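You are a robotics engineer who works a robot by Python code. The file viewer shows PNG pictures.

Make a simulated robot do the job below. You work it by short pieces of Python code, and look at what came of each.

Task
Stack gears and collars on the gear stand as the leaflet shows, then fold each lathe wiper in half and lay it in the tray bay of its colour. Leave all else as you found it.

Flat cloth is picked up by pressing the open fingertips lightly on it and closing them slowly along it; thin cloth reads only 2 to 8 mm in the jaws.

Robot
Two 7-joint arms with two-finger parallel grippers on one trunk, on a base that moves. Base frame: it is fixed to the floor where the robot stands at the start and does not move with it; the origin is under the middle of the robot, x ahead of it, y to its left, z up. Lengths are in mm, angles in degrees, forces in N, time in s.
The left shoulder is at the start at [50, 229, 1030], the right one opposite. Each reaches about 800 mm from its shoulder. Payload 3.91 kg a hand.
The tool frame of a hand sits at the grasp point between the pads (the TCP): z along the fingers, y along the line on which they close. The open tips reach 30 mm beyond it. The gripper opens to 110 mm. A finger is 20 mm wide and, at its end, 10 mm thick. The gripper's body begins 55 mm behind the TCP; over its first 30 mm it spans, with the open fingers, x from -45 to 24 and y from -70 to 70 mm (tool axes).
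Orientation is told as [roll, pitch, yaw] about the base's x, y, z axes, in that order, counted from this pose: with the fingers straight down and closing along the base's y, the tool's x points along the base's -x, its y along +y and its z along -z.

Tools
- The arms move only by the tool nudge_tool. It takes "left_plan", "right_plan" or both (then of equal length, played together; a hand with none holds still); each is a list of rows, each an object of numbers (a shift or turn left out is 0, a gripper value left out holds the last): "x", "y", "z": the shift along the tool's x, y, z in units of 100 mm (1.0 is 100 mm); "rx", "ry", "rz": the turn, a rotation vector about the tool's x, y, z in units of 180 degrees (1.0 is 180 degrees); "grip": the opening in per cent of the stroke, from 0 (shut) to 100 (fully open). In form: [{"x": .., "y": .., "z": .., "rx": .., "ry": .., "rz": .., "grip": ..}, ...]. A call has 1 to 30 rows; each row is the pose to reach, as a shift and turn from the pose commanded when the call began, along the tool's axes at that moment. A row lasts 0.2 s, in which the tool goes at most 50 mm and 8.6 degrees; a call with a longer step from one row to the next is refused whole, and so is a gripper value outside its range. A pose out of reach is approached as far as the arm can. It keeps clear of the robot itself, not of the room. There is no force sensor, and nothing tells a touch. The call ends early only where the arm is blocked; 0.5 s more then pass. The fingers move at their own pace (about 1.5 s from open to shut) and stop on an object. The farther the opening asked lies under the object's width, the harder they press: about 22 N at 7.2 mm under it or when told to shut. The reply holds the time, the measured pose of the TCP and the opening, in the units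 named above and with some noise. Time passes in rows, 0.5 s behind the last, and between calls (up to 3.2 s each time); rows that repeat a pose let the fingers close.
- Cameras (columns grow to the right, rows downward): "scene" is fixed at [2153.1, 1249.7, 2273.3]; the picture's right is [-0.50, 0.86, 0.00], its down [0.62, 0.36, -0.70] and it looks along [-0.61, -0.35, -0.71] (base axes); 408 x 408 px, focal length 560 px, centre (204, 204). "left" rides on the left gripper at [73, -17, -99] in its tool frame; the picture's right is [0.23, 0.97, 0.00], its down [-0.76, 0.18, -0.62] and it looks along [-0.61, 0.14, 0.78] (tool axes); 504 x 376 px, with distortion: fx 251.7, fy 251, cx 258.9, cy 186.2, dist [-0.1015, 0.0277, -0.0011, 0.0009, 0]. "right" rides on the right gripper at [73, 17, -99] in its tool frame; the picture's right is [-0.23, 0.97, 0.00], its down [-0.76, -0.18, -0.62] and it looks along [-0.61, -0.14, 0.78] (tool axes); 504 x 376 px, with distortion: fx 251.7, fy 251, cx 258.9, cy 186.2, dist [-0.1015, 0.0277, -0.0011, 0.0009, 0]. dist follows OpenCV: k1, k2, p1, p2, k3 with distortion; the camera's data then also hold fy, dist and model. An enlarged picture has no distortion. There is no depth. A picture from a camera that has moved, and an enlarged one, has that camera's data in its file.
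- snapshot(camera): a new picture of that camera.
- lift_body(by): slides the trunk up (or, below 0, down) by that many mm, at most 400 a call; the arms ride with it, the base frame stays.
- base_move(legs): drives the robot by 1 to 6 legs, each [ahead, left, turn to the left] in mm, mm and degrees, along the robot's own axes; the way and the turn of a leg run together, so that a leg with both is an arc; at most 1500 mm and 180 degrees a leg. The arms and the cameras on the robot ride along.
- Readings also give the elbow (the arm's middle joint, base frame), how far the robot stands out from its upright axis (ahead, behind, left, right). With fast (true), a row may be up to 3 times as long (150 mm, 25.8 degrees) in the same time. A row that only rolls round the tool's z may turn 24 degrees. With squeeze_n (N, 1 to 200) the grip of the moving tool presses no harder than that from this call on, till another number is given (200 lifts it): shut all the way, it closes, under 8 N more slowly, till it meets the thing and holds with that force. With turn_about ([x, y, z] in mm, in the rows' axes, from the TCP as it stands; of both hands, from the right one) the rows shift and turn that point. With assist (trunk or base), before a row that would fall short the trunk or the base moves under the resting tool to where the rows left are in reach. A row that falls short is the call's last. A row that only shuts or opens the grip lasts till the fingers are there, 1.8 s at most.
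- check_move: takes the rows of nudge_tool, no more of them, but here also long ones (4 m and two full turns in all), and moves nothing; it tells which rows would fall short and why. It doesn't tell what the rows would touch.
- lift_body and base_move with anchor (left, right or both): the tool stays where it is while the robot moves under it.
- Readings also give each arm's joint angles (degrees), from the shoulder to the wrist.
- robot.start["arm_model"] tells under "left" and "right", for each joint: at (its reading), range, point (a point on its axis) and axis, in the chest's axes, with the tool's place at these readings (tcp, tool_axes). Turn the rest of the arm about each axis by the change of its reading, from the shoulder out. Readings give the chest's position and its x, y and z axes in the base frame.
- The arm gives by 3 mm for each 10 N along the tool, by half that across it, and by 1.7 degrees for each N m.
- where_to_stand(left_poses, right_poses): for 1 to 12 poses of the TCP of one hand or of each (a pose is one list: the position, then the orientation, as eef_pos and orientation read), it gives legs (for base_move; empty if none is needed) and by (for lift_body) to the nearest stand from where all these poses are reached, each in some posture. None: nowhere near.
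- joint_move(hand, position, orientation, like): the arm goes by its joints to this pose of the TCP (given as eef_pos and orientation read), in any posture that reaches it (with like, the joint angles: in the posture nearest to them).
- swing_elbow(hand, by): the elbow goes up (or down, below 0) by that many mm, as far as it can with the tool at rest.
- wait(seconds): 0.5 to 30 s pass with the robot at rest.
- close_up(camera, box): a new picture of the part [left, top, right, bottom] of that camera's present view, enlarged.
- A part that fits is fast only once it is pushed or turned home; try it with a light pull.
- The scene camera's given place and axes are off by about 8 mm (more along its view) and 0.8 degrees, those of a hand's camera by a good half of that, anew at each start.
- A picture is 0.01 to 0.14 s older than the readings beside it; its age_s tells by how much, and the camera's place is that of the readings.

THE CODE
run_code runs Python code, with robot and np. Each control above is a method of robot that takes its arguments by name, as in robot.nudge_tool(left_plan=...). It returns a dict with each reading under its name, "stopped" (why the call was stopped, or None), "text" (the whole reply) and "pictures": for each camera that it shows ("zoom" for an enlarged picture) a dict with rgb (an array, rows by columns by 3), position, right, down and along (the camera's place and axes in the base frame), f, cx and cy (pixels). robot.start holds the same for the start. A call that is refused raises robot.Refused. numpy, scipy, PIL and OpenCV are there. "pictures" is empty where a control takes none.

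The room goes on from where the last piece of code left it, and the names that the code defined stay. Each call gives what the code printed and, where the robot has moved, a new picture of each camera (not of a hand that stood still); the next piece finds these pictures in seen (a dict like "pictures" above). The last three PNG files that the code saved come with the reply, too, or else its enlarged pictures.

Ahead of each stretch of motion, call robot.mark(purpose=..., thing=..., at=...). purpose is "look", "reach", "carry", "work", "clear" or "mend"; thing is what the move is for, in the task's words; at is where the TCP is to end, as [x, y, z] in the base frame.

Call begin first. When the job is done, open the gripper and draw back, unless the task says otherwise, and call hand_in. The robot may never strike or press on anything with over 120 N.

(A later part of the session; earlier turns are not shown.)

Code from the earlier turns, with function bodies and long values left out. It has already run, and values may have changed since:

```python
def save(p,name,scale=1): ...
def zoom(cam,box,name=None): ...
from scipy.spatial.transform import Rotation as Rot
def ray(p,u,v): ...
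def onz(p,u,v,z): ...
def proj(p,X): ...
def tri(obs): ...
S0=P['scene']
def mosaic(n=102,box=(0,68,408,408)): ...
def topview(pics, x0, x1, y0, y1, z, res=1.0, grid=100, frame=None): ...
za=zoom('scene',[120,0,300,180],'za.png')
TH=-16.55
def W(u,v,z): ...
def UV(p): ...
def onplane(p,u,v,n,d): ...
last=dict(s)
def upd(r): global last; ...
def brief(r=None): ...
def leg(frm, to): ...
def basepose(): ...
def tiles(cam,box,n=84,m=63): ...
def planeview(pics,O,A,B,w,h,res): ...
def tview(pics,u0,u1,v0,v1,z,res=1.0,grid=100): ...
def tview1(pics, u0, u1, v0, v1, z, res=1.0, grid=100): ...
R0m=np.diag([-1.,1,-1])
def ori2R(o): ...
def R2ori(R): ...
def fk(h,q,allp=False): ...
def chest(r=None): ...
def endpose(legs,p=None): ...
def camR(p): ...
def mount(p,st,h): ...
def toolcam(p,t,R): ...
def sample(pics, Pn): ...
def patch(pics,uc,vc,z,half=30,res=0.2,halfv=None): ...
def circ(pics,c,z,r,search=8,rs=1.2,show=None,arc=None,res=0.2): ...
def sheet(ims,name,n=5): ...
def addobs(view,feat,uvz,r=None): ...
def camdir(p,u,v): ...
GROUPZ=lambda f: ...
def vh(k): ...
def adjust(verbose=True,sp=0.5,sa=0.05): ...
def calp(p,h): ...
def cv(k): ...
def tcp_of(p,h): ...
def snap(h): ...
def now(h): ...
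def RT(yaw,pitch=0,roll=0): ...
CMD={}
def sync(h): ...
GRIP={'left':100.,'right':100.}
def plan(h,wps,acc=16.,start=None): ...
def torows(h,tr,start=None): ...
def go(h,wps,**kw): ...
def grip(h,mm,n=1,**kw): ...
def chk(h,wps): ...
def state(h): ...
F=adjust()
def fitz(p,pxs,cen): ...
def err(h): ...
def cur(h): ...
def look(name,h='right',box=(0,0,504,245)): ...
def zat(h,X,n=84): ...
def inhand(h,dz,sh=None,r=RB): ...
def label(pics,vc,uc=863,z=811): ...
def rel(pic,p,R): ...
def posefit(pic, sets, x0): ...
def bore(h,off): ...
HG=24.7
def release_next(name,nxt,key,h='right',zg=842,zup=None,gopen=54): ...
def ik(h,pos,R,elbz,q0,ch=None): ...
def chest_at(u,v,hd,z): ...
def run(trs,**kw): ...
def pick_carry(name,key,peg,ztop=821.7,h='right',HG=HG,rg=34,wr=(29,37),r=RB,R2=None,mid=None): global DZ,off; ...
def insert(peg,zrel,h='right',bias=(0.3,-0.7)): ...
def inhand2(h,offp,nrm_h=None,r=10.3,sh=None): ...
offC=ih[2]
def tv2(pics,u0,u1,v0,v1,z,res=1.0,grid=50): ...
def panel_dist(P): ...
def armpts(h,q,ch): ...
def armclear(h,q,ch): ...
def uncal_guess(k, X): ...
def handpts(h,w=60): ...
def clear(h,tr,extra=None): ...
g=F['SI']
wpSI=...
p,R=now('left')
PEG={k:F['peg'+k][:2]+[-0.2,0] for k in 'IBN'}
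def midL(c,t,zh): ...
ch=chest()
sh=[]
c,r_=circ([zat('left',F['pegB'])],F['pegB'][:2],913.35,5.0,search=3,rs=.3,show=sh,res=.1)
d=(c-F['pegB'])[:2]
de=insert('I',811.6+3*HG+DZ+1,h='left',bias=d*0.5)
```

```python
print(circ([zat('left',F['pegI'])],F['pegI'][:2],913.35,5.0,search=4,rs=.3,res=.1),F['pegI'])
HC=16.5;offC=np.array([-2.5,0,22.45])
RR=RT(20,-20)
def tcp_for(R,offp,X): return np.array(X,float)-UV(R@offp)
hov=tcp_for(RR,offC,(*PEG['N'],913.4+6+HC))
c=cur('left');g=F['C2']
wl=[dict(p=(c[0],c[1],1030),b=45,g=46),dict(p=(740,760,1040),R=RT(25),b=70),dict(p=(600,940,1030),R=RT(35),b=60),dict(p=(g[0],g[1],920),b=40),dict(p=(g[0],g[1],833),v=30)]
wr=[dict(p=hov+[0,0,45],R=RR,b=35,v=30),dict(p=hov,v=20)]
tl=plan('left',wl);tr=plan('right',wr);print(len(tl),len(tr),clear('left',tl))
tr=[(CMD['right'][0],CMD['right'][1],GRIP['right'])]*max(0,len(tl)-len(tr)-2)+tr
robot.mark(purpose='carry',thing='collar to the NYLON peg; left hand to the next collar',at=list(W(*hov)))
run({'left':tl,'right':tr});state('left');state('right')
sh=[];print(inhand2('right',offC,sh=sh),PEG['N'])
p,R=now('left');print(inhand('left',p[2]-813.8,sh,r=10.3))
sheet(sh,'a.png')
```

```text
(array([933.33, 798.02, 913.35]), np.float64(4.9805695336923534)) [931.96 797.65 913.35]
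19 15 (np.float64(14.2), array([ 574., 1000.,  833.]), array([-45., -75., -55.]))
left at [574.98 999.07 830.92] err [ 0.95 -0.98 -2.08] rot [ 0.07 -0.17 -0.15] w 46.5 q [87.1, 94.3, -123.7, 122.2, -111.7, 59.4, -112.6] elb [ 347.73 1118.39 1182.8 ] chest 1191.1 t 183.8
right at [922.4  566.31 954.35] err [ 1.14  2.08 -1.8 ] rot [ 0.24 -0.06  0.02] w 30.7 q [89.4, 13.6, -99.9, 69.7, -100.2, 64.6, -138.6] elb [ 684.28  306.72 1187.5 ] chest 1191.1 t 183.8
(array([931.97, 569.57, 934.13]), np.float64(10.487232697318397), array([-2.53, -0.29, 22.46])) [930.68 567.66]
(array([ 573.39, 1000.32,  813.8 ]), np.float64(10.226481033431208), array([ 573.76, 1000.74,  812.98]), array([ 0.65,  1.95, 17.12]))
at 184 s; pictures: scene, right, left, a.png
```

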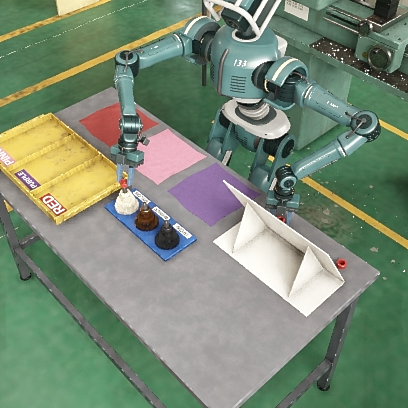

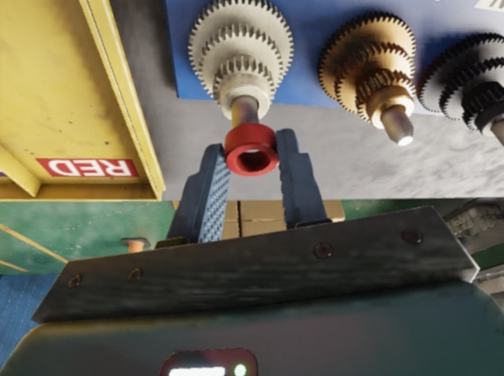

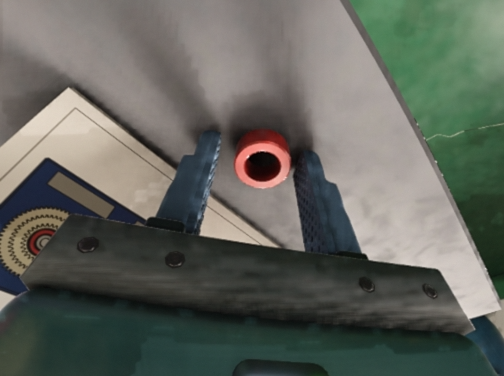

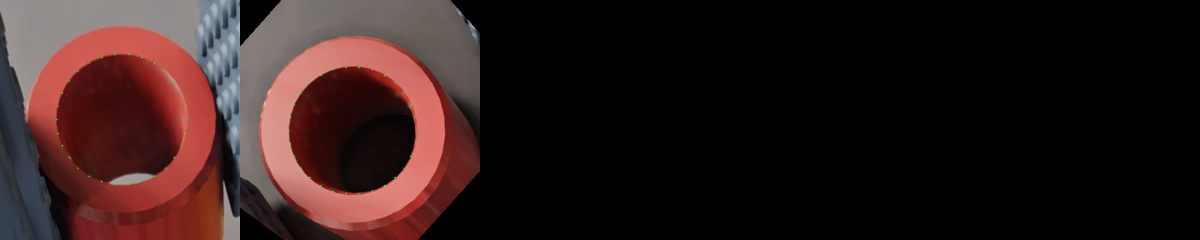

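```python
sh=[]
z=zat('right',F['pegB']);c,r_=circ([z],F['pegB'][:2],913.35,5.0,search=4,rs=.3,show=sh,res=.1);o=UV(z['position']);print(c,r_,o+(c-o)*5/r_,F['pegB'])
z=zat('right',(*PEG['N'],885.7));c,r_=circ([z],PEG['N'],885.7,16,search=4,rs=.5,show=sh,res=.1,arc=(-20,200));print(c,r_)
c,r_=circ([z],PEG['N'],885.7,9.9,search=4,rs=.4,show=sh,res=.1,arc=(10,190));print(c,r_)
sheet(sh,'a.png');save(zoom('right',[190,60,310,190]),'b.png',1.5)
```

```text
[931.63 680.22 913.35] 4.94066709682909 [933.   681.78 912.04] [931.4  682.68 913.35]
[931.83 567.55 885.7 ] 16.78256936344807
[932.65 567.65 885.7 ] 9.88794379546564
at 184 s; pictures: a.png, b.png
```

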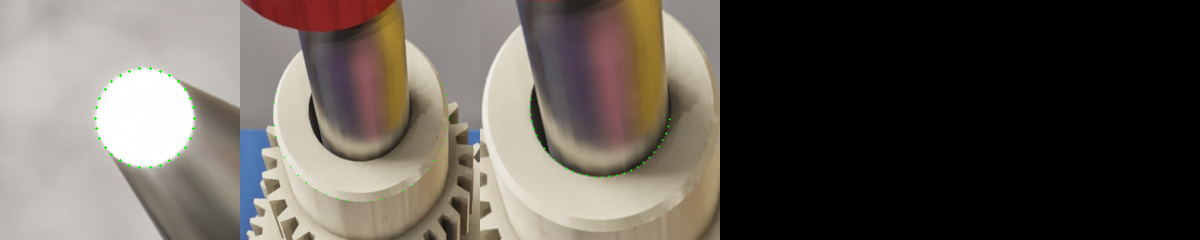

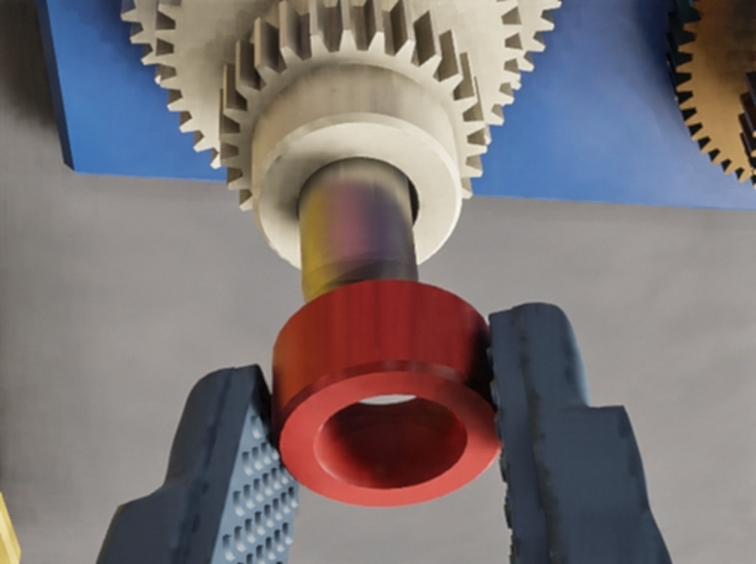

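```python
c=cur('right');x,y=c[0]+0.6,c[1]-2.3
tr=plan('right',[dict(p=(x,y,c[2]-4),v=8,b=2),dict(p=(x,y,c[2]-31.5),v=9)])
tl=[(CMD['left'][0],CMD['left'][1],0.)]*len(tr)
robot.mark(purpose='carry',thing='collar onto the NYLON peg',at=list(W(x,y,c[2]-31.5)))
run({'left':tl,'right':tr});state('left');state('right')
print(inhand2('right',offC))
p,R=now('left');DZ=p[2]-813.6;ih=inhand('left',DZ,r=10.3);print(ih);off=ih[3]*[1,0,1]
save(zoom('right',[190,60,310,190]),'b.png',1.5)
```

```text
left at [574.87 999.08 830.93] err [ 0.85 -0.98 -2.07] rot [ 0.08 -0.17 -0.14] w 31.4 q [87.1, 94.3, -123.7, 122.2, -111.7, 59.4, -112.6] elb [ 347.73 1118.39 1182.8 ] chest 1191.1 t 185.1
right at [924.29 563.04 925.55] err [2.43 1.11 0.91] rot [ 0.26 -0.23 -0.  ] w 30.7 q [86.5, 13.2, -101.2, 68.1, -102.0, 61.6, -138.7] elb [ 679.35  306.1  1168.6 ] chest 1191.1 t 185.1
(array([933.77, 566.39, 905.36]), np.float64(10.358897659173623), array([-2.42, -0.16, 22.42]))
(array([574.57, 999.01, 813.6 ]), np.float64(10.270757475717625), array([574.72, 999.17, 813.27]), array([ 0.35,  0.13, 17.33]))
at 185 s; pictures: scene, right, left, b.png
```

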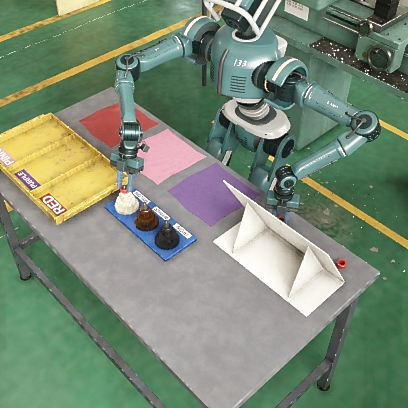

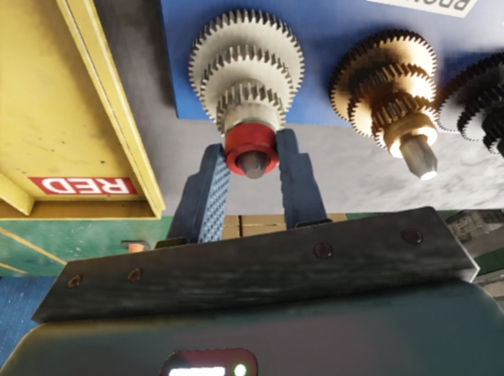

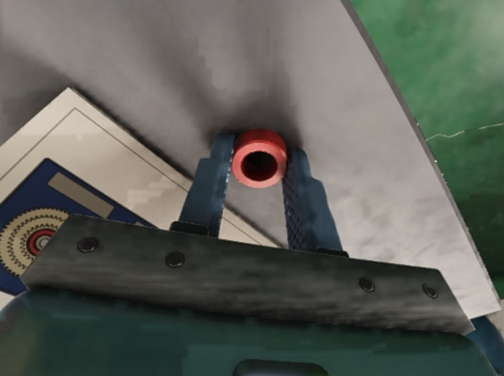

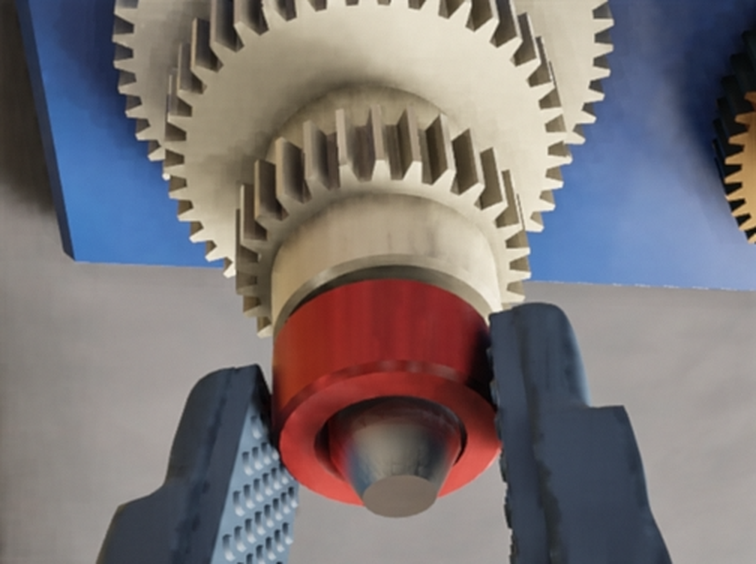

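```python
robot.mark(purpose='clear',thing='collar on the NYLON peg',at=list(W(720,400,1020)))
grip('right',48)
PEG['B']=np.array([931.8,682.4]);PEG['I']=np.array([932.8,797.9])
c=cur('right');wr=[dict(p=(c[0]-10,c[1]-3,c[2]+70),b=35),dict(p=(720,400,1020),R=RT(10,-10))]
RL=RT(15);t=np.r_[PEG['B'],0]-UV(RL@off)*[1,1,0];zh=913.4+6+HC+DZ
c=cur('left')
wl=[dict(p=(c[0]-8,c[1],c[2]+100),b=45),dict(p=(605,930,1040),R=RT(30),b=70),dict(p=(750,745,1040),R=RT(20),b=70),dict(p=(t[0],t[1],zh+25),R=RL,b=22),dict(p=(t[0],t[1],zh))]
tl=plan('left',wl);tr=plan('right',wr);print(len(tl),len(tr),clear('left',tl))
robot.mark(purpose='carry',thing='collar to the BRONZE peg',at=list(W(t[0],t[1],zh)))
run({'left':tl,'right':tr});state('left');state('right')
ih=inhand('left',DZ,r=10.3);print(ih);off=ih[3]*[1,0,1];print(bore('left',off),PEG['B'])
sh=[];z=zat('left',F['pegN']);c,r_=circ([z],F['pegN'][:2],913.35,5.0,search=4,rs=.3,show=sh,res=.1);print(c,r_,F['pegN'])
z=zat('left',(*PEG['B'],885.7));print(circ([z],PEG['B'],885.7,9.9,search=4,rs=.4,show=sh,res=.1,arc=(10,190)))
sheet(sh,'a.png');save(zoom('left',[200,60,320,190]),'b.png',1.5)
```

```text
18 10 (np.float64(15.6), array([ 573., 1000.,  840.]), array([-45., -75., -55.]))
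left at [933.19 680.37 953.8 ] err [ 1.06 -2.12  0.56] rot [-0.33 -0.35  0.06] w 31.4 q [88.2, 6.6, -97.9, 42.3, -85.2, 82.8, -130.8] elb [ 675.49  833.76 1177.1 ] chest 1190.2 t 189.6
right at [ 720.89  402.6  1021.32] err [0.89 2.6  1.32] rot [ 0.19 -0.36  0.3 ] w 47.7 q [102.3, 54.2, -100.1, 125.7, -93.4, 80.9, -117.1] elb [ 573.21  114.21 1230.4 ] chest 1190.2 t 189.6
(array([932.97, 680.3 , 936.46]), np.float64(10.255418465242279), array([933.27, 680.45, 935.96]), array([ 0.31,  0.12, 17.33]))
[933.07 680.12 924.46] [931.8 682.4]
[931.68 566.75 913.35] 4.987071882152592 [930.88 567.66 913.35]
(array([931.49, 681.85, 885.7 ]), np.float64(10.015548716593882))
at 190 s; pictures: scene, right, left, a.png, b.png
```

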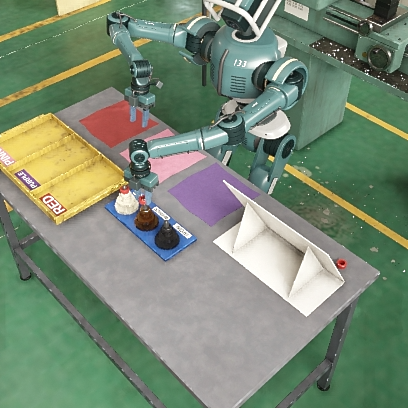

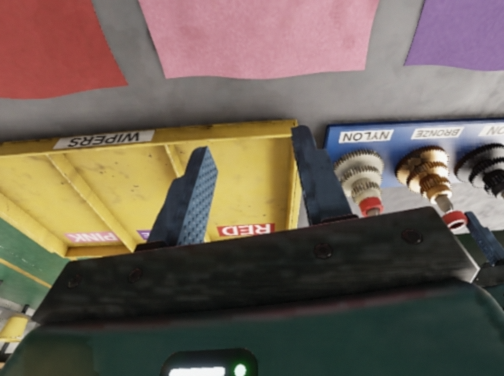

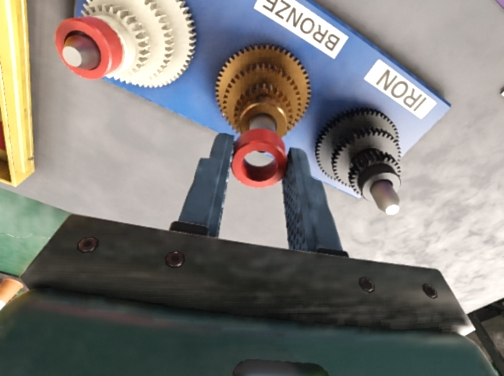

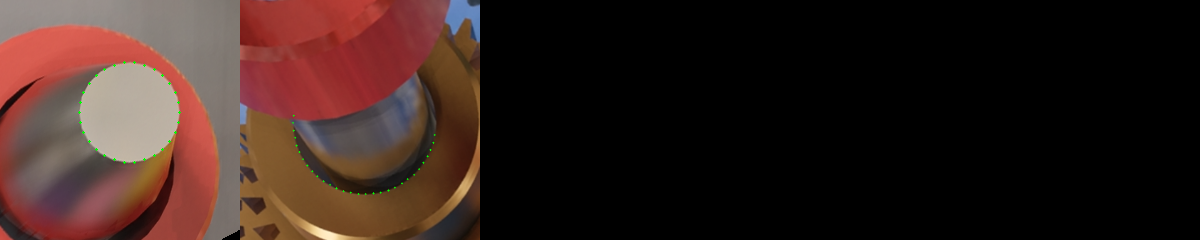

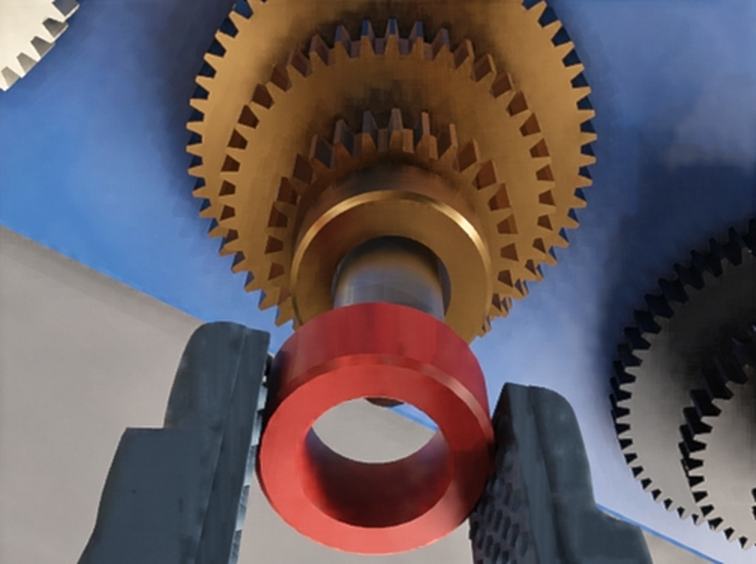

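```python
PEG['B']=np.array([932.2,681.9])
de=insert('B',885.7+HC+DZ,h='left',bias=(-0.8,0));print(de)
save(zoom('left',[200,60,320,190]),'a.png',1.2)
assert de[2]<2.5
robot.mark(purpose='clear',thing='collar on the BRONZE peg',at=list(W(*cur('left')[:2],985)))
grip('left',48)
c=cur('left');g=F['C3']
wl=[dict(p=(c[0],c[1],1010),b=40,g=46),dict(p=(750,745,1040),R=RT(25),b=70),dict(p=(600,960,1030),R=RT(50),b=70),dict(p=(g[0]-12,g[1]-10,950),R=RT(90),b=60),dict(p=(g[0],g[1],875),b=20),dict(p=(g[0],g[1],835),v=30)]
tl=plan('left',wl);cl=clear('left',tl);print(len(tl),cl);assert cl[0]>12
robot.mark(purpose='reach',thing='last collar',at=list(W(g[0],g[1],833)))
run({'left':tl});state('left')
p,R=now('left');print(inhand('left',p[2]-813.6,r=10.3))
```

```text
left at [931.46 683.61 921.75] err [ 1.   -0.66  2.18] rot [-0.44 -0.36  0.12] w 31.4 q [85.1, 6.6, -98.7, 41.9, -86.3, 79.7, -131.0] elb [ 674.02  828.52 1159.4 ] chest 1190.2 t 191.0
bore [931.35 683.3  892.42]
[-0.06  1.46  1.62]
24 (np.float64(15.4), array([ 572., 1270.,  835.]), array([-10., -33.,  30.]))
left at [ 571.29 1267.24  833.21] err [-0.6  -2.76 -1.79] rot [ 0.08 -0.3   0.13] w 46.0 q [90.8, 92.2, -125.9, 67.1, -74.7, 57.7, -120.8] elb [ 362.56 1116.95 1176.9 ] chest 1190.5 t 197.0
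(array([ 570.52, 1269.15,  813.6 ]), np.float64(10.262610704490147), array([ 570.46, 1269.44,  813.17]), array([-1.89,  0.86, 19.61]))
at 197 s; pictures: scene, left, a.png
```

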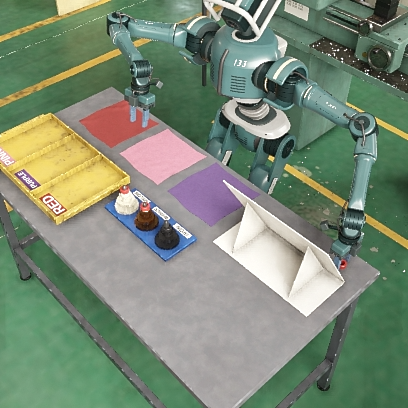

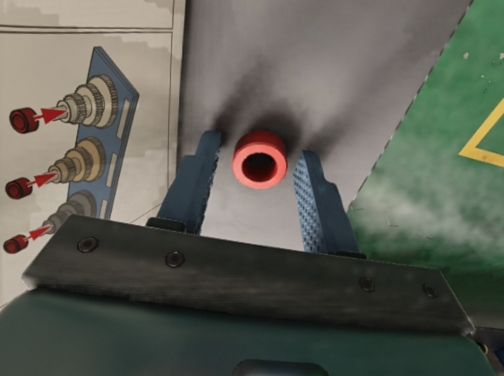

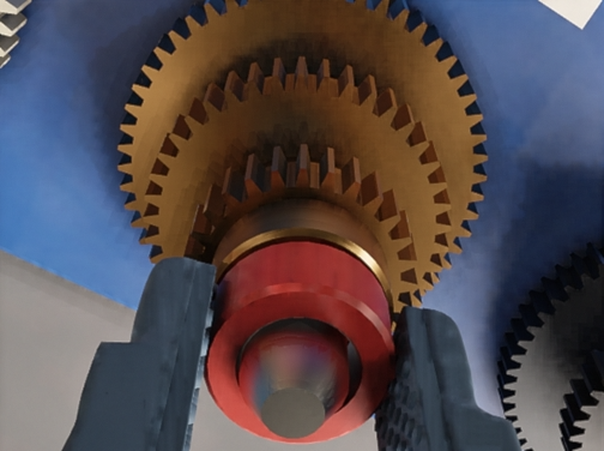

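```python
grip('left',0);assert 28<last['left_gripper_width']<35
p,R=now('left');DZ=p[2]-813.6;ih=inhand('left',DZ,r=10.3);print(ih);off=ih[3]*[1,0,1]
RL=RT(20);t=np.r_[PEG['I'],0]-UV(RL@off)*[1,1,0]+[-0.7,1.4,0];zh=913.4+6+HC+DZ
c=cur('left')
wl=[dict(p=(c[0]-10,c[1],c[2]+100),b=45),dict(p=(600,950,1040),R=RT(45),b=70),dict(p=(745,755,1045),R=RT(25),b=70),dict(p=(t[0],t[1],zh+30),R=RL,b=25),dict(p=(t[0],t[1],zh))]
tl=plan('left',wl);cl=clear('left',tl);print(len(tl),cl);assert cl[0]>12
robot.mark(purpose='carry',thing='collar to the IRON peg',at=list(W(t[0],t[1],zh)))
run({'left':tl});state('left')
ih=inhand('left',DZ,r=10.3);print(ih);off=ih[3]*[1,0,1];print(bore('left',off),PEG['I'])
sh=[];z=zat('left',F['pegB']);c,r_=circ([z],F['pegB'][:2],913.35,5.0,search=4,rs=.3,show=sh,res=.1);print(c,r_,F['pegB'])
z=zat('left',(*PEG['I'],885.7));print(circ([z],PEG['I'],885.7,9.9,search=4,rs=.4,show=sh,res=.1,arc=(10,190)))
sheet(sh,'a.png');save(zoom('left',[200,60,320,190]),'b.png',1.5)
```

```text
(array([ 571.28, 1269.13,  813.6 ]), np.float64(10.27966856917418), array([ 571.25, 1269.28,  813.37]), array([-1.89,  0.03, 19.61]))
22 (np.float64(22.8), array([ 571., 1270.,  843.]), array([-45., -75., -55.]))
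left at [930.81 797.95 956.67] err [ 0.48 -0.7   1.16] rot [-0.28 -0.24  0.12] w 30.4 q [88.3, 22.5, -95.4, 51.1, -87.4, 84.0, -132.8] elb [ 655.31  914.66 1175.6 ] chest 1186.3 t 202.8
(array([932.53, 798.55, 937.06]), np.float64(10.301977416979932), array([932.51, 798.55, 937.08]), array([-1.78,  0.09, 19.61]))
[932.61 798.41 925.06] [932.8 797.9]
[932.34 683.06 913.35] 5.013528917581237 [931.4  682.68 913.35]
(array([932.49, 799.56, 885.7 ]), np.float64(10.056979094006563))
at 203 s; pictures: scene, left, a.png, b.png
```

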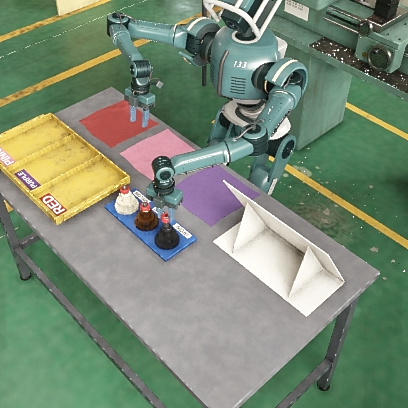

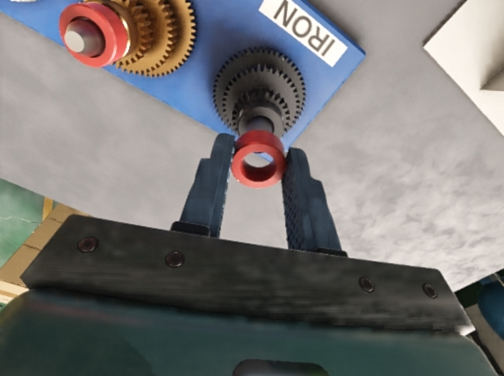

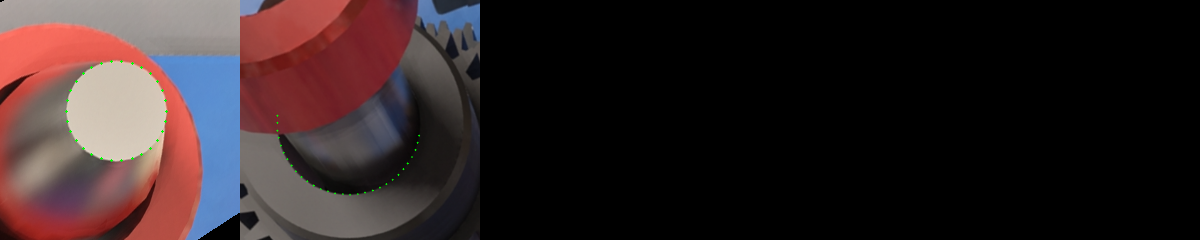

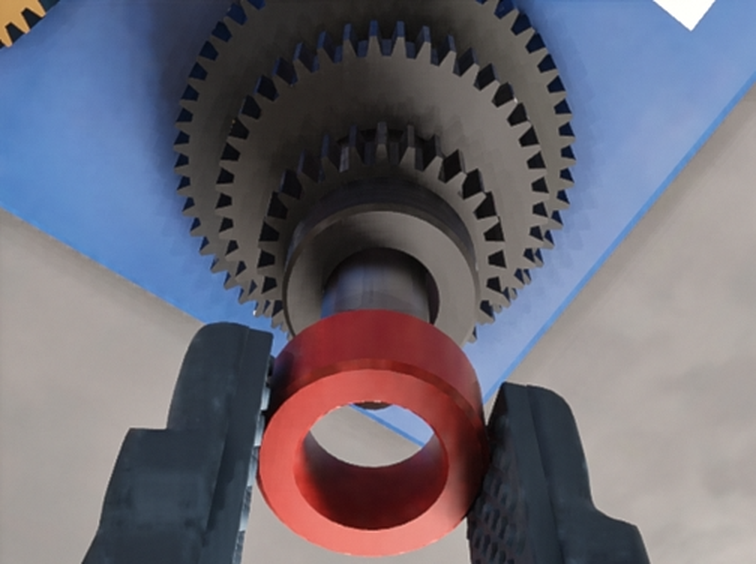

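```python
PEG['I']=np.array([932.8,798.3])
de=insert('I',885.7+HC+DZ-0.5,h='left',bias=(-0.8,-0.3));print(de)
assert de[2]<3
robot.mark(purpose='clear',thing='collar on the IRON peg',at=list(W(*cur('left')[:2],985)))
grip('left',48)
save(zoom('scene',[104,178,204,262]),'a.png',2)
save(zoom('right',[320,120,504,250]),'b.png',2)
```

```text
left at [930.1  796.98 922.89] err [ 0.39 -1.26  2.14] rot [-0.13 -0.17  0.11] w 30.4 q [85.1, 21.8, -96.0, 49.7, -88.4, 80.9, -133.3] elb [ 655.94  914.64 1158.3 ] chest 1186.3 t 204.2
bore [931.87 797.52 891.28]
[-0.09 -0.56  0.98]
at 205 s; pictures: scene, left, a.png, b.png
```

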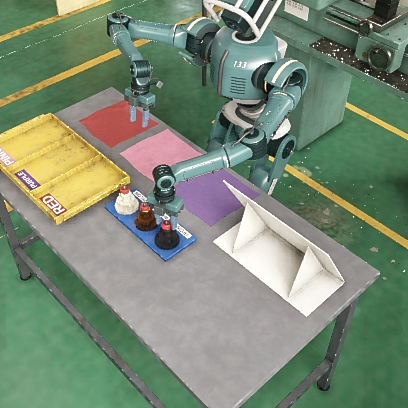

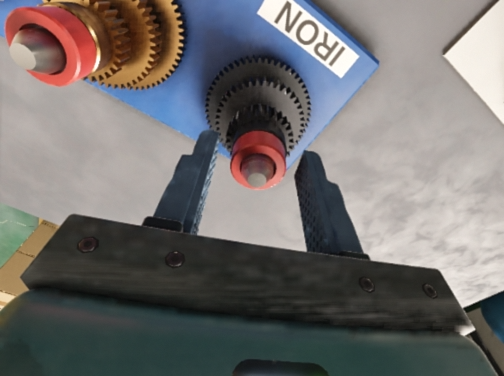

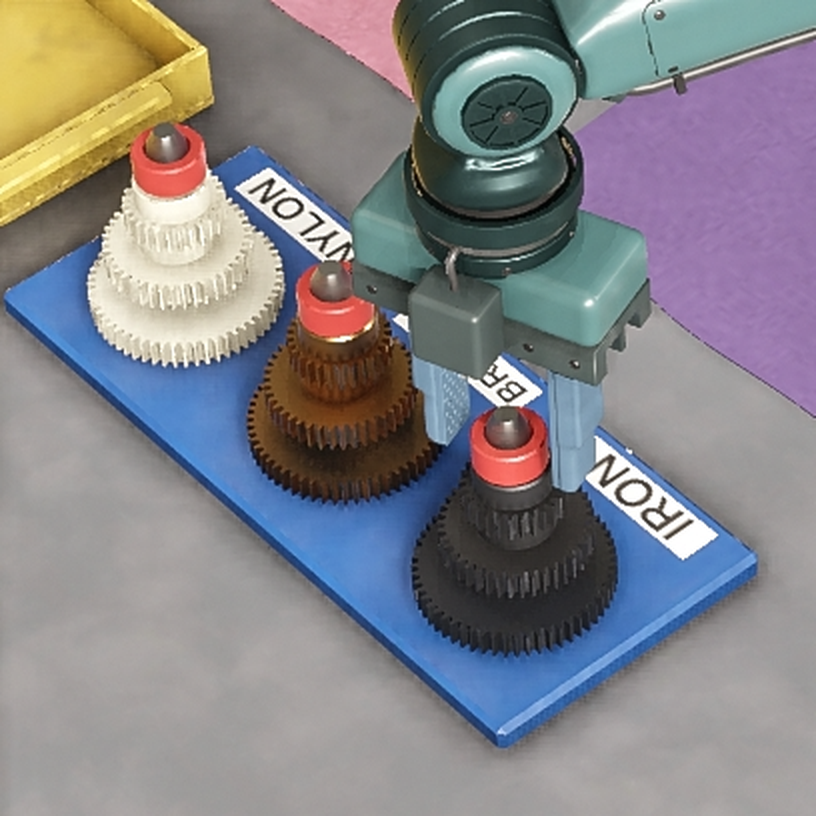

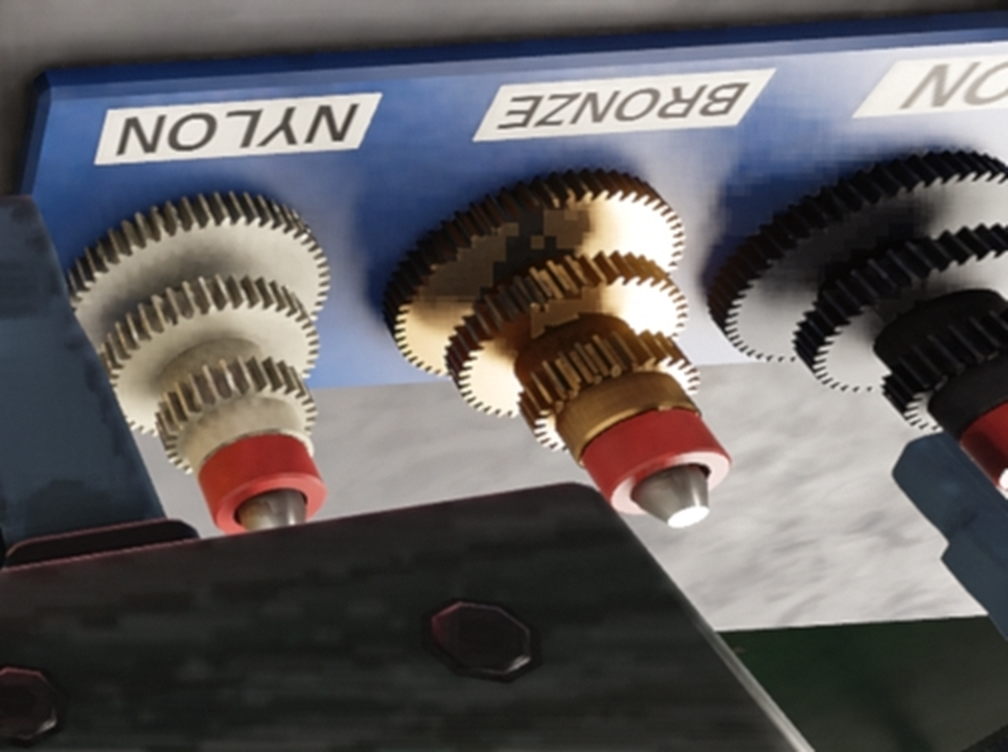

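```python
def pose(p,yaw,pitch=0,roll=0): return [float(x) for x in W(*p)]+[float(x) for x in R2ori(RT(yaw,pitch,roll))]
for nm,vt in(('RED',360),('PURPLE',180),('PINK',0)):
    for pit in(0,-15,-25):
        for far in('left','right'):
            o='right' if far=='left' else 'left'
            dz=30*np.cos(np.radians(pit));du=30*np.sin(np.radians(pit))
            ps={far+'_poses':[pose((1084+du,vt+dv,z+dz),0,pit) for dv,z in((50,970),(-40,810))],o+'_poses':[pose((880+du,vt+dv,z+dz),0,pit) for dv,z in((50,970),(-40,810))]}
            rr=robot.where_to_stand(**ps)
            print(nm,pit,far,None if rr['legs'] is None else (endpose(rr['legs']).round(),rr['by']))
```

```text
RED 0 left None
RED 0 right None
RED -15 left None
RED -15 right None
RED -25 left None
RED -25 right None
PURPLE 0 left None
PURPLE 0 right None
PURPLE -15 left None
PURPLE -15 right None
PURPLE -25 left None
PURPLE -25 right None
PINK 0 left None
PINK 0 right (array([ 948., -455.,   92.]), 0.0)
PINK -15 left (array([ 948., -455.,   92.]), 0.0)
PINK -15 right (array([ 948., -455.,   92.]), 0.0)
PINK -25 left None
PINK -25 right (array([ 873., -457.,   92.]), 0.0)
at 205 s; pictures: scene
```

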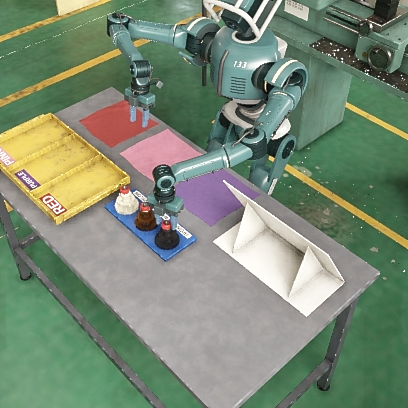

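```python
for uu in(900,950,1000,1040,1080,1120,1160):
    for pit in(0,-25,-45):
        o=[]
        for h in('left','right'):
            rr=robot.where_to_stand(**{h+'_poses':[pose((uu,360,835),0,pit)]})
            o.append(None if rr['legs'] is None else (endpose(rr['legs']).round(),rr['by']))
        print(uu,pit,o)
```

```text
900 0 [(array([328., 279., -13.]), -100.0), (array([319., 579.,  17.]), 0.0)]
900 -25 [(array([323., 429., -13.]), -100.0), (array([319., 579.,   2.]), 0.0)]
900 -45 [(array([323., 429., -13.]), 0.0), (array([319., 579.,   2.]), 0.0)]
950 0 [(array([251., 352., -58.]), -100.0), (array([319., 579.,  17.]), -100.0)]
950 -25 [(array([326., 354., -13.]), -100.0), (array([319., 579.,  17.]), 0.0)]
950 -45 [(array([326., 354., -13.]), 0.0), (array([319., 579.,   2.]), 0.0)]
1000 0 [(array([321., 504., -88.]), -300.0), (array([323., 429.,  92.]), -300.0)]
1000 -25 [(array([330., 204., -13.]), -200.0), (array([319., 579.,  17.]), -100.0)]
1000 -45 [(array([326., 354., -13.]), -200.0), (array([319., 579.,   2.]), -200.0)]
1040 0 [(array([323., 429., -88.]), -300.0), (array([326., 354.,  92.]), -300.0)]
1040 -25 [(array([319., 579., -88.]), -300.0), (array([319., 579.,  17.]), -200.0)]
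1040 -45 [(array([328., 279., -13.]), -200.0), (array([319., 579.,  17.]), -100.0)]
1080 0 [(array([1529.,  236.,   17.]), 0.0), (array([1519.,  611.,  -13.]), 0.0)]
1080 -25 [(array([319., 579., -88.]), -300.0), (array([323., 429.,  92.]), -300.0)]
1080 -45 [(array([251., 352., -58.]), -100.0), (array([319., 579.,  17.]), -200.0)]
1120 0 [(array([1531.,  161.,    2.]), 0.0), (array([1519.,  611.,    2.]), 0.0)]
1120 -25 [(array([323., 429., -88.]), -300.0), (array([326., 354.,  92.]), -300.0)]
1120 -45 [(array([319., 579., -88.]), -300.0), (array([319., 579.,  17.]), -200.0)]
1160 0 [(array([1527.,  311.,    2.]), 0.0), (array([1519.,  611.,    2.]), 0.0)]
1160 -25 [(array([1529.,  236.,   17.]), 0.0), (array([1519.,  611.,  -13.]), 0.0)]
1160 -45 [(array([321., 504., -88.]), -300.0), (array([323., 429.,  92.]), -300.0)]
at 205 s; pictures: scene
```

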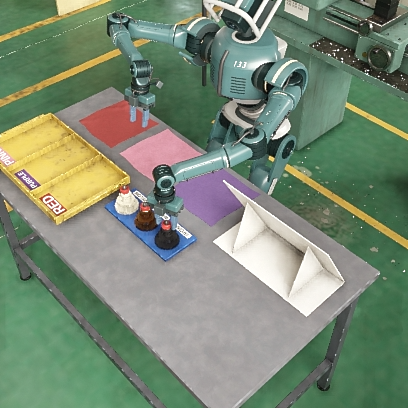

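```python
zb_=zoom('scene',[195,75,315,195]);save(zb_,'a.png',2)
st9=dict(last);print(last['stands out'],last['chest position'],last['robot x, y, heading'])
for nm,px,y in[('hip',(575,345),215),('skirtL',(571,283),225),('knee',(460,680),190),('screw',(499,311),190)]:
    print(nm,onplane(za,px[0]/2,px[1]/2,np.array([0,1.,0]),y))
# scene camera check against known points
for nm,X in(('pegN',F['pegN']),('pegI',F['pegI']),('tableNL',(498,1378,797))):print(nm,proj(S0,W(*X)),proj(zb_,W(*X))*2)
```

```text
[663.0, 295.0, 389.0, 531.0] [472.0, 462.7, 1186.2] [471.1, 463.9, -15.0]
hip [-51.73 215.   719.72]
skirtL [-10.66 225.   822.15]
knee [149.81 190.   374.17]
screw [ 86.5  190.   829.31]
pegN [[122.91 183.5 ]] [[-490.2  737.8]]
pegI [[165.02 218.36]] [[-203.84  974.83]]
tableNL [[380.56 270.04]] [[1261.83 1326.27]]
at 205 s; pictures: a.png
```

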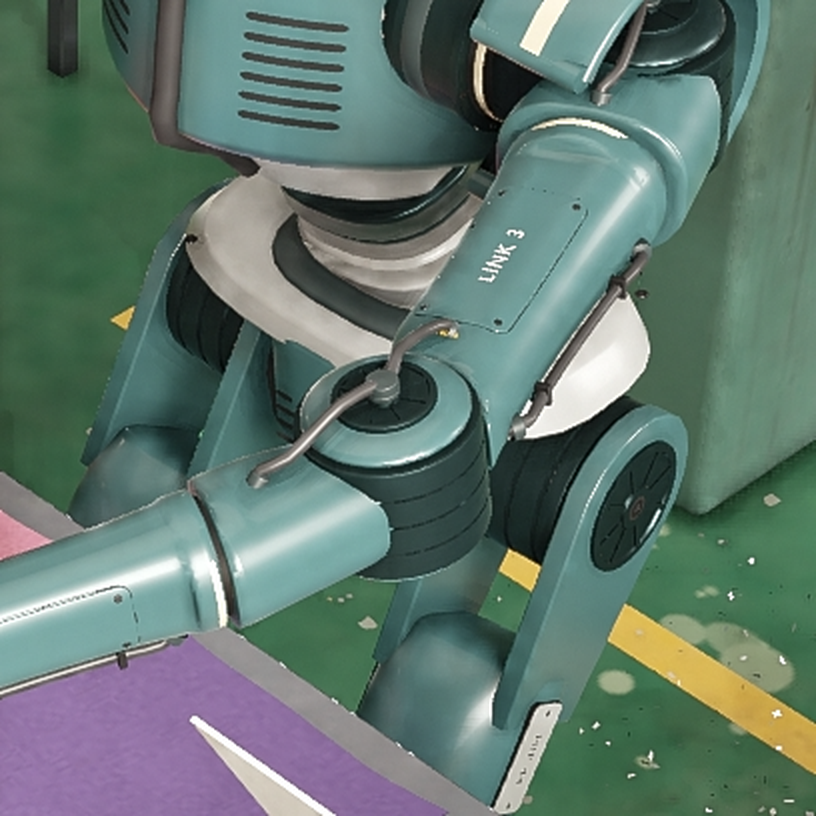

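```python
def tipT(tip,R): return np.array(tip,float)-UV(R[:,2])*30
def segs(h,q,ch):
    S,E,Wr,T=armpts(h,q,ch);f=np.linspace(0,1,25)[:,None]
    return np.vstack([E+(Wr-E)*f,Wr+(T-Wr)*f*0.7])
np.set_printoptions(precision=1)
def both(cand,tl,tr,pit,roll=0,de=0):
    ch=chest_at(*cand);R=RT(0,pit,roll);o={}
    for h,t in(('left',tl),('right',tr)):
        q,e,el,m=ik(h,W(*tipT(t,R)),R,cand[3]+de,np.array([92,25,-92,60,-88,75,-125.]),ch);o[h]=q;print('   ',h,t,q,round(e,1),round(m),el)
    a=segs('left',o['left'],ch);b=segs('right',o['right'],ch)
    print('    gap',np.linalg.norm(a[:,None]-b[None],axis=2).min().round())
print('pick');both((215,640,22,1075),(546,727,797),(750,719,797),0)
for cand in[(330,225,22,1075)]:
    print(cand)
    both(cand,(880,262,955),(1084,262,955),-25);both(cand,(880,140,811),(1084,140,811),-25)
np.set_printoptions(precision=2)
```

```text
pick
    left (546, 727, 797) [  90.7    7.7 -101.3  105.4  -92.3   79.  -104.2] 0.0 31 [ 454.7 1007.5 1075. ]
    right (750, 719, 797) [  90.8   27.  -102.    81.   -87.4   78.7 -104.3] 0.0 36 [ 657.7  438.8 1075. ]
    gap 197.0
(330, 225, 22, 1075)
    left (880, 262, 955) [  88.8  -13.4  -71.8   63.9 -119.4   90.5 -129.2] 0.0 10 [ 600.   483.7 1075. ]
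    right (1084, 262, 955) [  88.2   17.3  -62.4   42.9 -128.7   88.3 -138.3] 0.0 27 [ 769.8   74.4 1075. ]
    gap 116.0
    left (880, 140, 811) [  92.1  -38.4 -115.    36.4  -88.9   61.1 -122.4] 0.0 -15 [ 583.1  351.3 1075. ]
    right (1084, 140, 811) [  91.3   39.8 -106.1   61.9 -101.3   59.7 -129.7] 0.0 41 [ 763.2  -45.3 1075. ]
    gap 133.0
at 205 s; pictures: none, as the robot has not moved
```

```python
def marg(h,cand,t,pit,de=0,roll=0):
    ch=chest_at(*cand);R=RT(0,pit,roll)
    q,e,el,m=ik(h,W(*tipT(t,R)),R,cand[3]+de,np.array([92,25,-92,60,-88,75,-125.]),ch)
    return (min(m,q[3]-15) if e<0.5 else -e),q,ch
res=[]
for hd in(5,10,15,20):
    for vb in(150,175,200,225):
        for pl,pr in((-25,-25),(-25,-30),(-30,-30)):
            cand=(335,vb,hd,1075);ms=[];gap=1e9
            for v,z in((262,950),(140,811)):
                ml,ql,ch=marg('left',cand,(878,v,z),pl);mr,qr,_=marg('right',cand,(1080,v,z),pr);ms+=[ml,mr]
                gap=min(gap,np.linalg.norm(segs('left',ql,ch)[:,None]-segs('right',qr,ch)[None],axis=2).min())
            res.append((round(min(ms)),hd,vb,pl,pr,np.round(ms),round(gap)))
for x in sorted(res,key=lambda t:-t[0])[:16]:print(x)
```

```text
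(8, 20, 150, -30, -30, array([28., 14.,  8., 38.]), 113)
(6, 10, 225, -25, -30, array([21.,  6.,  6., 36.]), 81)
(6, 10, 225, -30, -30, array([24.,  6.,  7., 36.]), 87)
(6, 20, 150, -25, -30, array([26., 14.,  6., 38.]), 105)
(5, 15, 200, -30, -30, array([26., 18.,  5., 38.]), 109)
(3, 15, 200, -25, -30, array([23., 18.,  3., 38.]), 101)
(3, 20, 175, -30, -30, array([24., 25.,  3., 39.]), 121)
(1, 20, 175, -25, -25, array([22., 10.,  1., 40.]), 101)
(1, 20, 175, -25, -30, array([22., 25.,  1., 39.]), 113)
(0, 15, 225, -30, -30, array([23., 26., -0., 39.]), 114)
(-2, 15, 225, -25, -25, array([21., 13., -2., 39.]), 94)
(-2, 15, 225, -25, -30, array([21., 26., -2., 39.]), 106)
(-2, 20, 200, -30, -30, array([20., 31., -2., 40.]), 125)
(-3, 15, 200, -25, -25, array([23., -3.,  3., 36.]), 81)
(-4, 20, 200, -25, -25, array([18., 21., -4., 41.]), 113)
(-4, 20, 200, -25, -30, array([18., 31., -4., 40.]), 116)
at 205 s; pictures: none, as the robot has not moved
```

```python
def RC(pitch=0,roll=0,yaw=0): return Rot.from_euler('z',TH+yaw,degrees=True).as_matrix()@Rot.from_euler('x',roll,degrees=True).as_matrix()@Rot.from_euler('y',pitch,degrees=True).as_matrix()@R0m
def marg(h,cand,t,pit,roll=0,de=0):
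    ch=chest_at(*cand);R=RC(pit,roll)
    q,e,el,m=ik(h,W(*tipT(t,R)),R,cand[3]+de,np.array([92,25,-92,60,-88,75,-125.]),ch)
    return (min(m,q[3]-20) if e<0.5 else -e),q,ch
res=[]
for hd in(10,15,20,24):
    for vb in(210,235,260,285):
        for pl,pr in((-20,-25),(-25,-25),(-25,-30)):
            cand=(333,vb,hd,1075);ms=[];gap=1e9
            for v,z,rl in((101,950,-22),(223,811,-8)):
                ml,ql,ch=marg('left',cand,(876,v,z),pl,rl);mr,qr,_=marg('right',cand,(1078,v,z),pr,rl);ms+=[ml,mr]
                gap=min(gap,np.linalg.norm(segs('left',ql,ch)[:,None]-segs('right',qr,ch)[None],axis=2).min())
            res.append((round(min(ms)),hd,vb,pl,pr,np.round(ms),round(gap)))
for x in sorted(res,key=lambda t:-t[0])[:16]:print(x)
```

```text
(11, 10, 235, -25, -30, array([11., 24., 25., 12.]), 80)
(9, 15, 210, -25, -30, array([ 9., 23., 22., 20.]), 91)
(7, 15, 210, -20, -25, array([ 7., 20., 20.,  7.]), 82)
(7, 15, 210, -25, -25, array([ 9., 20., 22.,  7.]), 88)
(6, 10, 260, -25, -25, array([ 6., 18., 20.,  6.]), 72)
(6, 10, 260, -25, -30, array([ 6., 23., 20., 19.]), 78)
(4, 10, 260, -20, -25, array([ 4., 18., 19.,  6.]), 67)
(4, 15, 235, -25, -25, array([ 4., 20., 18., 16.]), 87)
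(4, 15, 235, -25, -30, array([ 4., 23., 18., 26.]), 89)
(2, 15, 235, -20, -25, array([ 2., 20., 16., 16.]), 81)
(2, 20, 210, -25, -25, array([ 2., 18., 15., 23.]), 99)
(2, 20, 210, -25, -30, array([ 2., 21., 15., 31.]), 99)
(1, 10, 285, -25, -25, array([ 1., 17., 16., 14.]), 70)
(1, 10, 285, -25, -30, array([ 1., 22., 16., 24.]), 76)
(-1, 10, 210, -25, -30, array([16., 24., 29., -1.]), 81)
(-1, 15, 260, -25, -25, array([-1., 21., 13., 22.]), 85)
at 205 s; pictures: none, as the robot has not moved
```

```python
import itertools
res=[];cache={}
def mg(h,cand,t,pit,rl):
    k=(h,cand,t,pit,rl)
    if k not in cache:
        m,q,ch=marg(h,cand,t,pit,rl);cache[k]=(m,q,segs(h,q,ch))
    return cache[k]
for hd,vb,cz in itertools.product((10,15,20),(200,220,240,260),(1075,1110)):
    cand=(333,vb,hd,cz)
    for pl,pr,(r0,r1),(l0,l1) in itertools.product((-20,-25),(-25,-30),((-5,0),(-15,-5),(-10,-5)),((-28,-18),(-22,-12))):
        ms=[];gap=1e9
        for v,z,ll,rl in((101,950,l0,r0),(223,811,l1,r1)):
            ml,ql,a=mg('left',cand,(876,v,z),pl,ll);mr,qr,b=mg('right',cand,(1078,v,z),pr,rl);ms+=[ml,mr]
            gap=min(gap,np.linalg.norm(a[:,None]-b[None],axis=2).min())
        res.append((round(min(min(ms),(gap-110)/2)),hd,vb,cz,pl,pr,(r0,r1),(l0,l1),np.round(ms),round(gap)))
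for x in sorted(res,key=lambda t:-t[0])[:16]:print(x)
```

```text
(15, 15, 200, 1110, -25, -30, (-5, 0), (-28, -18), array([15., 37., 26., 15.]), 147)
(14, 15, 200, 1075, -25, -25, (-5, 0), (-28, -18), array([14., 27., 29., 14.]), 140)
(14, 15, 200, 1075, -25, -30, (-5, 0), (-28, -18), array([14., 31., 29., 24.]), 139)
(14, 15, 200, 1110, -20, -30, (-5, 0), (-28, -18), array([14., 37., 25., 15.]), 141)
(13, 15, 200, 1075, -20, -25, (-5, 0), (-28, -18), array([13., 27., 27., 14.]), 136)
(12, 15, 200, 1075, -20, -30, (-5, 0), (-28, -18), array([13., 31., 27., 24.]), 134)
(12, 15, 200, 1110, -25, -30, (-5, 0), (-22, -12), array([12., 37., 23., 15.]), 137)
(12, 15, 220, 1110, -25, -25, (-5, 0), (-28, -18), array([12., 31., 23., 13.]), 149)
(12, 15, 220, 1110, -25, -30, (-5, 0), (-28, -18), array([12., 36., 23., 21.]), 145)
(12, 15, 220, 1110, -25, -30, (-10, -5), (-28, -18), array([12., 35., 23., 16.]), 135)
(11, 10, 260, 1110, -25, -30, (-5, 0), (-28, -18), array([11., 30., 23., 16.]), 136)
(11, 15, 220, 1075, -25, -25, (-5, 0), (-28, -18), array([11., 27., 25., 20.]), 138)
(11, 15, 220, 1075, -25, -30, (-5, 0), (-28, -18), array([11., 31., 25., 28.]), 137)
(10, 10, 220, 1075, -25, -30, (-5, 0), (-28, -18), array([18., 29., 32., 16.]), 131)
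(10, 10, 240, 1075, -25, -30, (-5, 0), (-28, -18), array([14., 28., 29., 21.]), 129)
(10, 10, 260, 1110, -20, -30, (-5, 0), (-28, -18), array([10., 30., 22., 16.]), 131)
at 205 s; pictures: none, as the robot has not moved
```

```python
def rebase(p,frm,to):
    # point p (uv) as it will be at base pose 'to' -> where it must be now at base pose 'frm'
    a=np.radians(frm[2]-to[2]);d=np.array(p[:2],float)-to[:2]
    return np.array([frm[0]+np.cos(a)*d[0]-np.sin(a)*d[1],frm[1]+np.sin(a)*d[0]+np.cos(a)*d[1]])
b0=np.array(basepose());b1=np.array([220,650,15.])
pl=rebase((546,727),b0,b1);pr=rebase((750,719),b0,b1);yw=b0[2]-b1[2];print(pl,pr,yw)
c=cur('left')
wl=[dict(p=(c[0],c[1],1020),b=45),dict(p=(790,690,1055),b=60),dict(p=(*pl,1060),R=RT(yw),g=48)]
wr=[dict(p=(*pr,1060),R=RT(yw),g=48,v=20)]
tl=plan('left',wl);tr=plan('right',wr);print(len(tl),len(tr),clear('left',tl))
robot.mark(purpose='reach',thing='purple wiper',at=list(W(546,727,955)))
run({'left':tl,'right':tr})
r=upd(robot.base_move(legs=[leg(basepose(),b1)]))
r=upd(robot.lift_body(by=1085-last['chest position'][2]));brief()
sync('left');sync('right')
```

```text
[654.41 577.94] [850.95 522.71] -13.45
13 11 (np.float64(104.1), array([ 870.,  752., 1035.]), array([ 24.,  75., -55.]))
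left uvz [547.02 724.74 960.8 ] ori [0.0, -0.2, -16.6] w 48.3 q [99.7, 15.1, -87.0, 111.5, -79.4, 91.7, -98.2] elb [ 485.62 1017.38 1136.  ]
right uvz [750.44 717.38 961.8 ] ori [-0.1, 0.2, -16.4] w 47.7 q [101.2, 17.9, -95.5, 74.3, -79.1, 91.1, -109.4] elb [ 636.97  441.01 1140.9 ]
base uv [218.34 648.77] hd 15.0 chest z 1086.2 t 211.6 stopped None
at 212 s; pictures: scene, right, left
```

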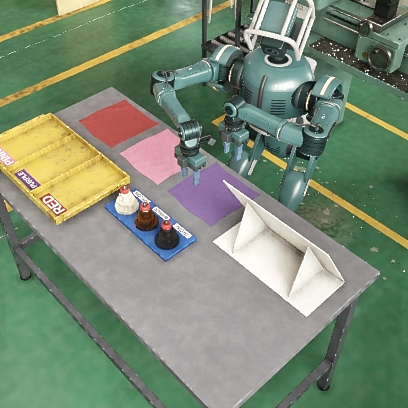

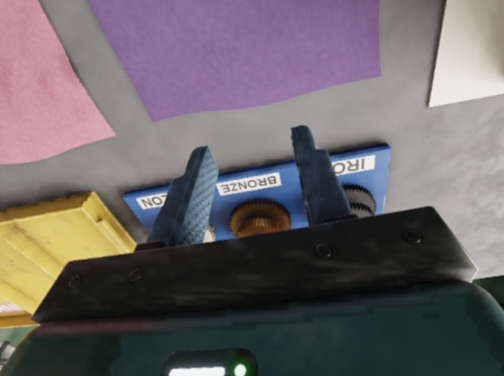

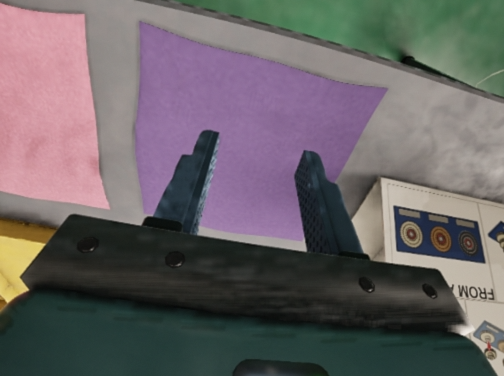

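```python
pL=look('L9','left');pR=look('R9','right')
a=tv2(pL,490,800,560,890,798,res=0.55);b=tv2(pR,490,800,560,890,798,res=0.55)
save(np.hstack([a,b]),'a.png')
# emulate laying poses relative to the present base
bn=np.array(basepose());bl=np.array([333,210,15.])
def emu(tip,pit,roll):
    R=RC(pit,roll,bn[2]-bl[2]);t=np.r_[rebase(tip,bn,bl),tip[2]];return dict(p=tipT(t,R),R=R,b=0)
wl=[emu((876,101,955),-25,-28),emu((876,101,915),-25,-28),emu((876,223,811),-25,-18),emu((876,240,840),-25,-18)]
wr=[emu((1078,101,955),-27,-5),emu((1078,101,915),-27,-5),emu((1078,223,811),-27,0),emu((1078,240,840),-27,0)]
def lin(h,wps,n=6):
    p0,R0_=CMD[h];out=[]
    for w in wps:
        p1=W(*w['p']);rv=Rot.from_matrix(R0_.T@w['R']).as_rotvec()
        for k in range(1,n+1): out.append((p0+(p1-p0)*k/n,R0_@Rot.from_rotvec(rv*k/n).as_matrix(),GRIP[h]))
        p0,R0_=p1,w['R']
    return out
print(robot.check_move(left_plan=torows('left',lin('left',wl)),right_plan=torows('right',lin('right',wr)))['text'])
```

```text
every row is in reach
at 212 s; pictures: scene, a.png
```

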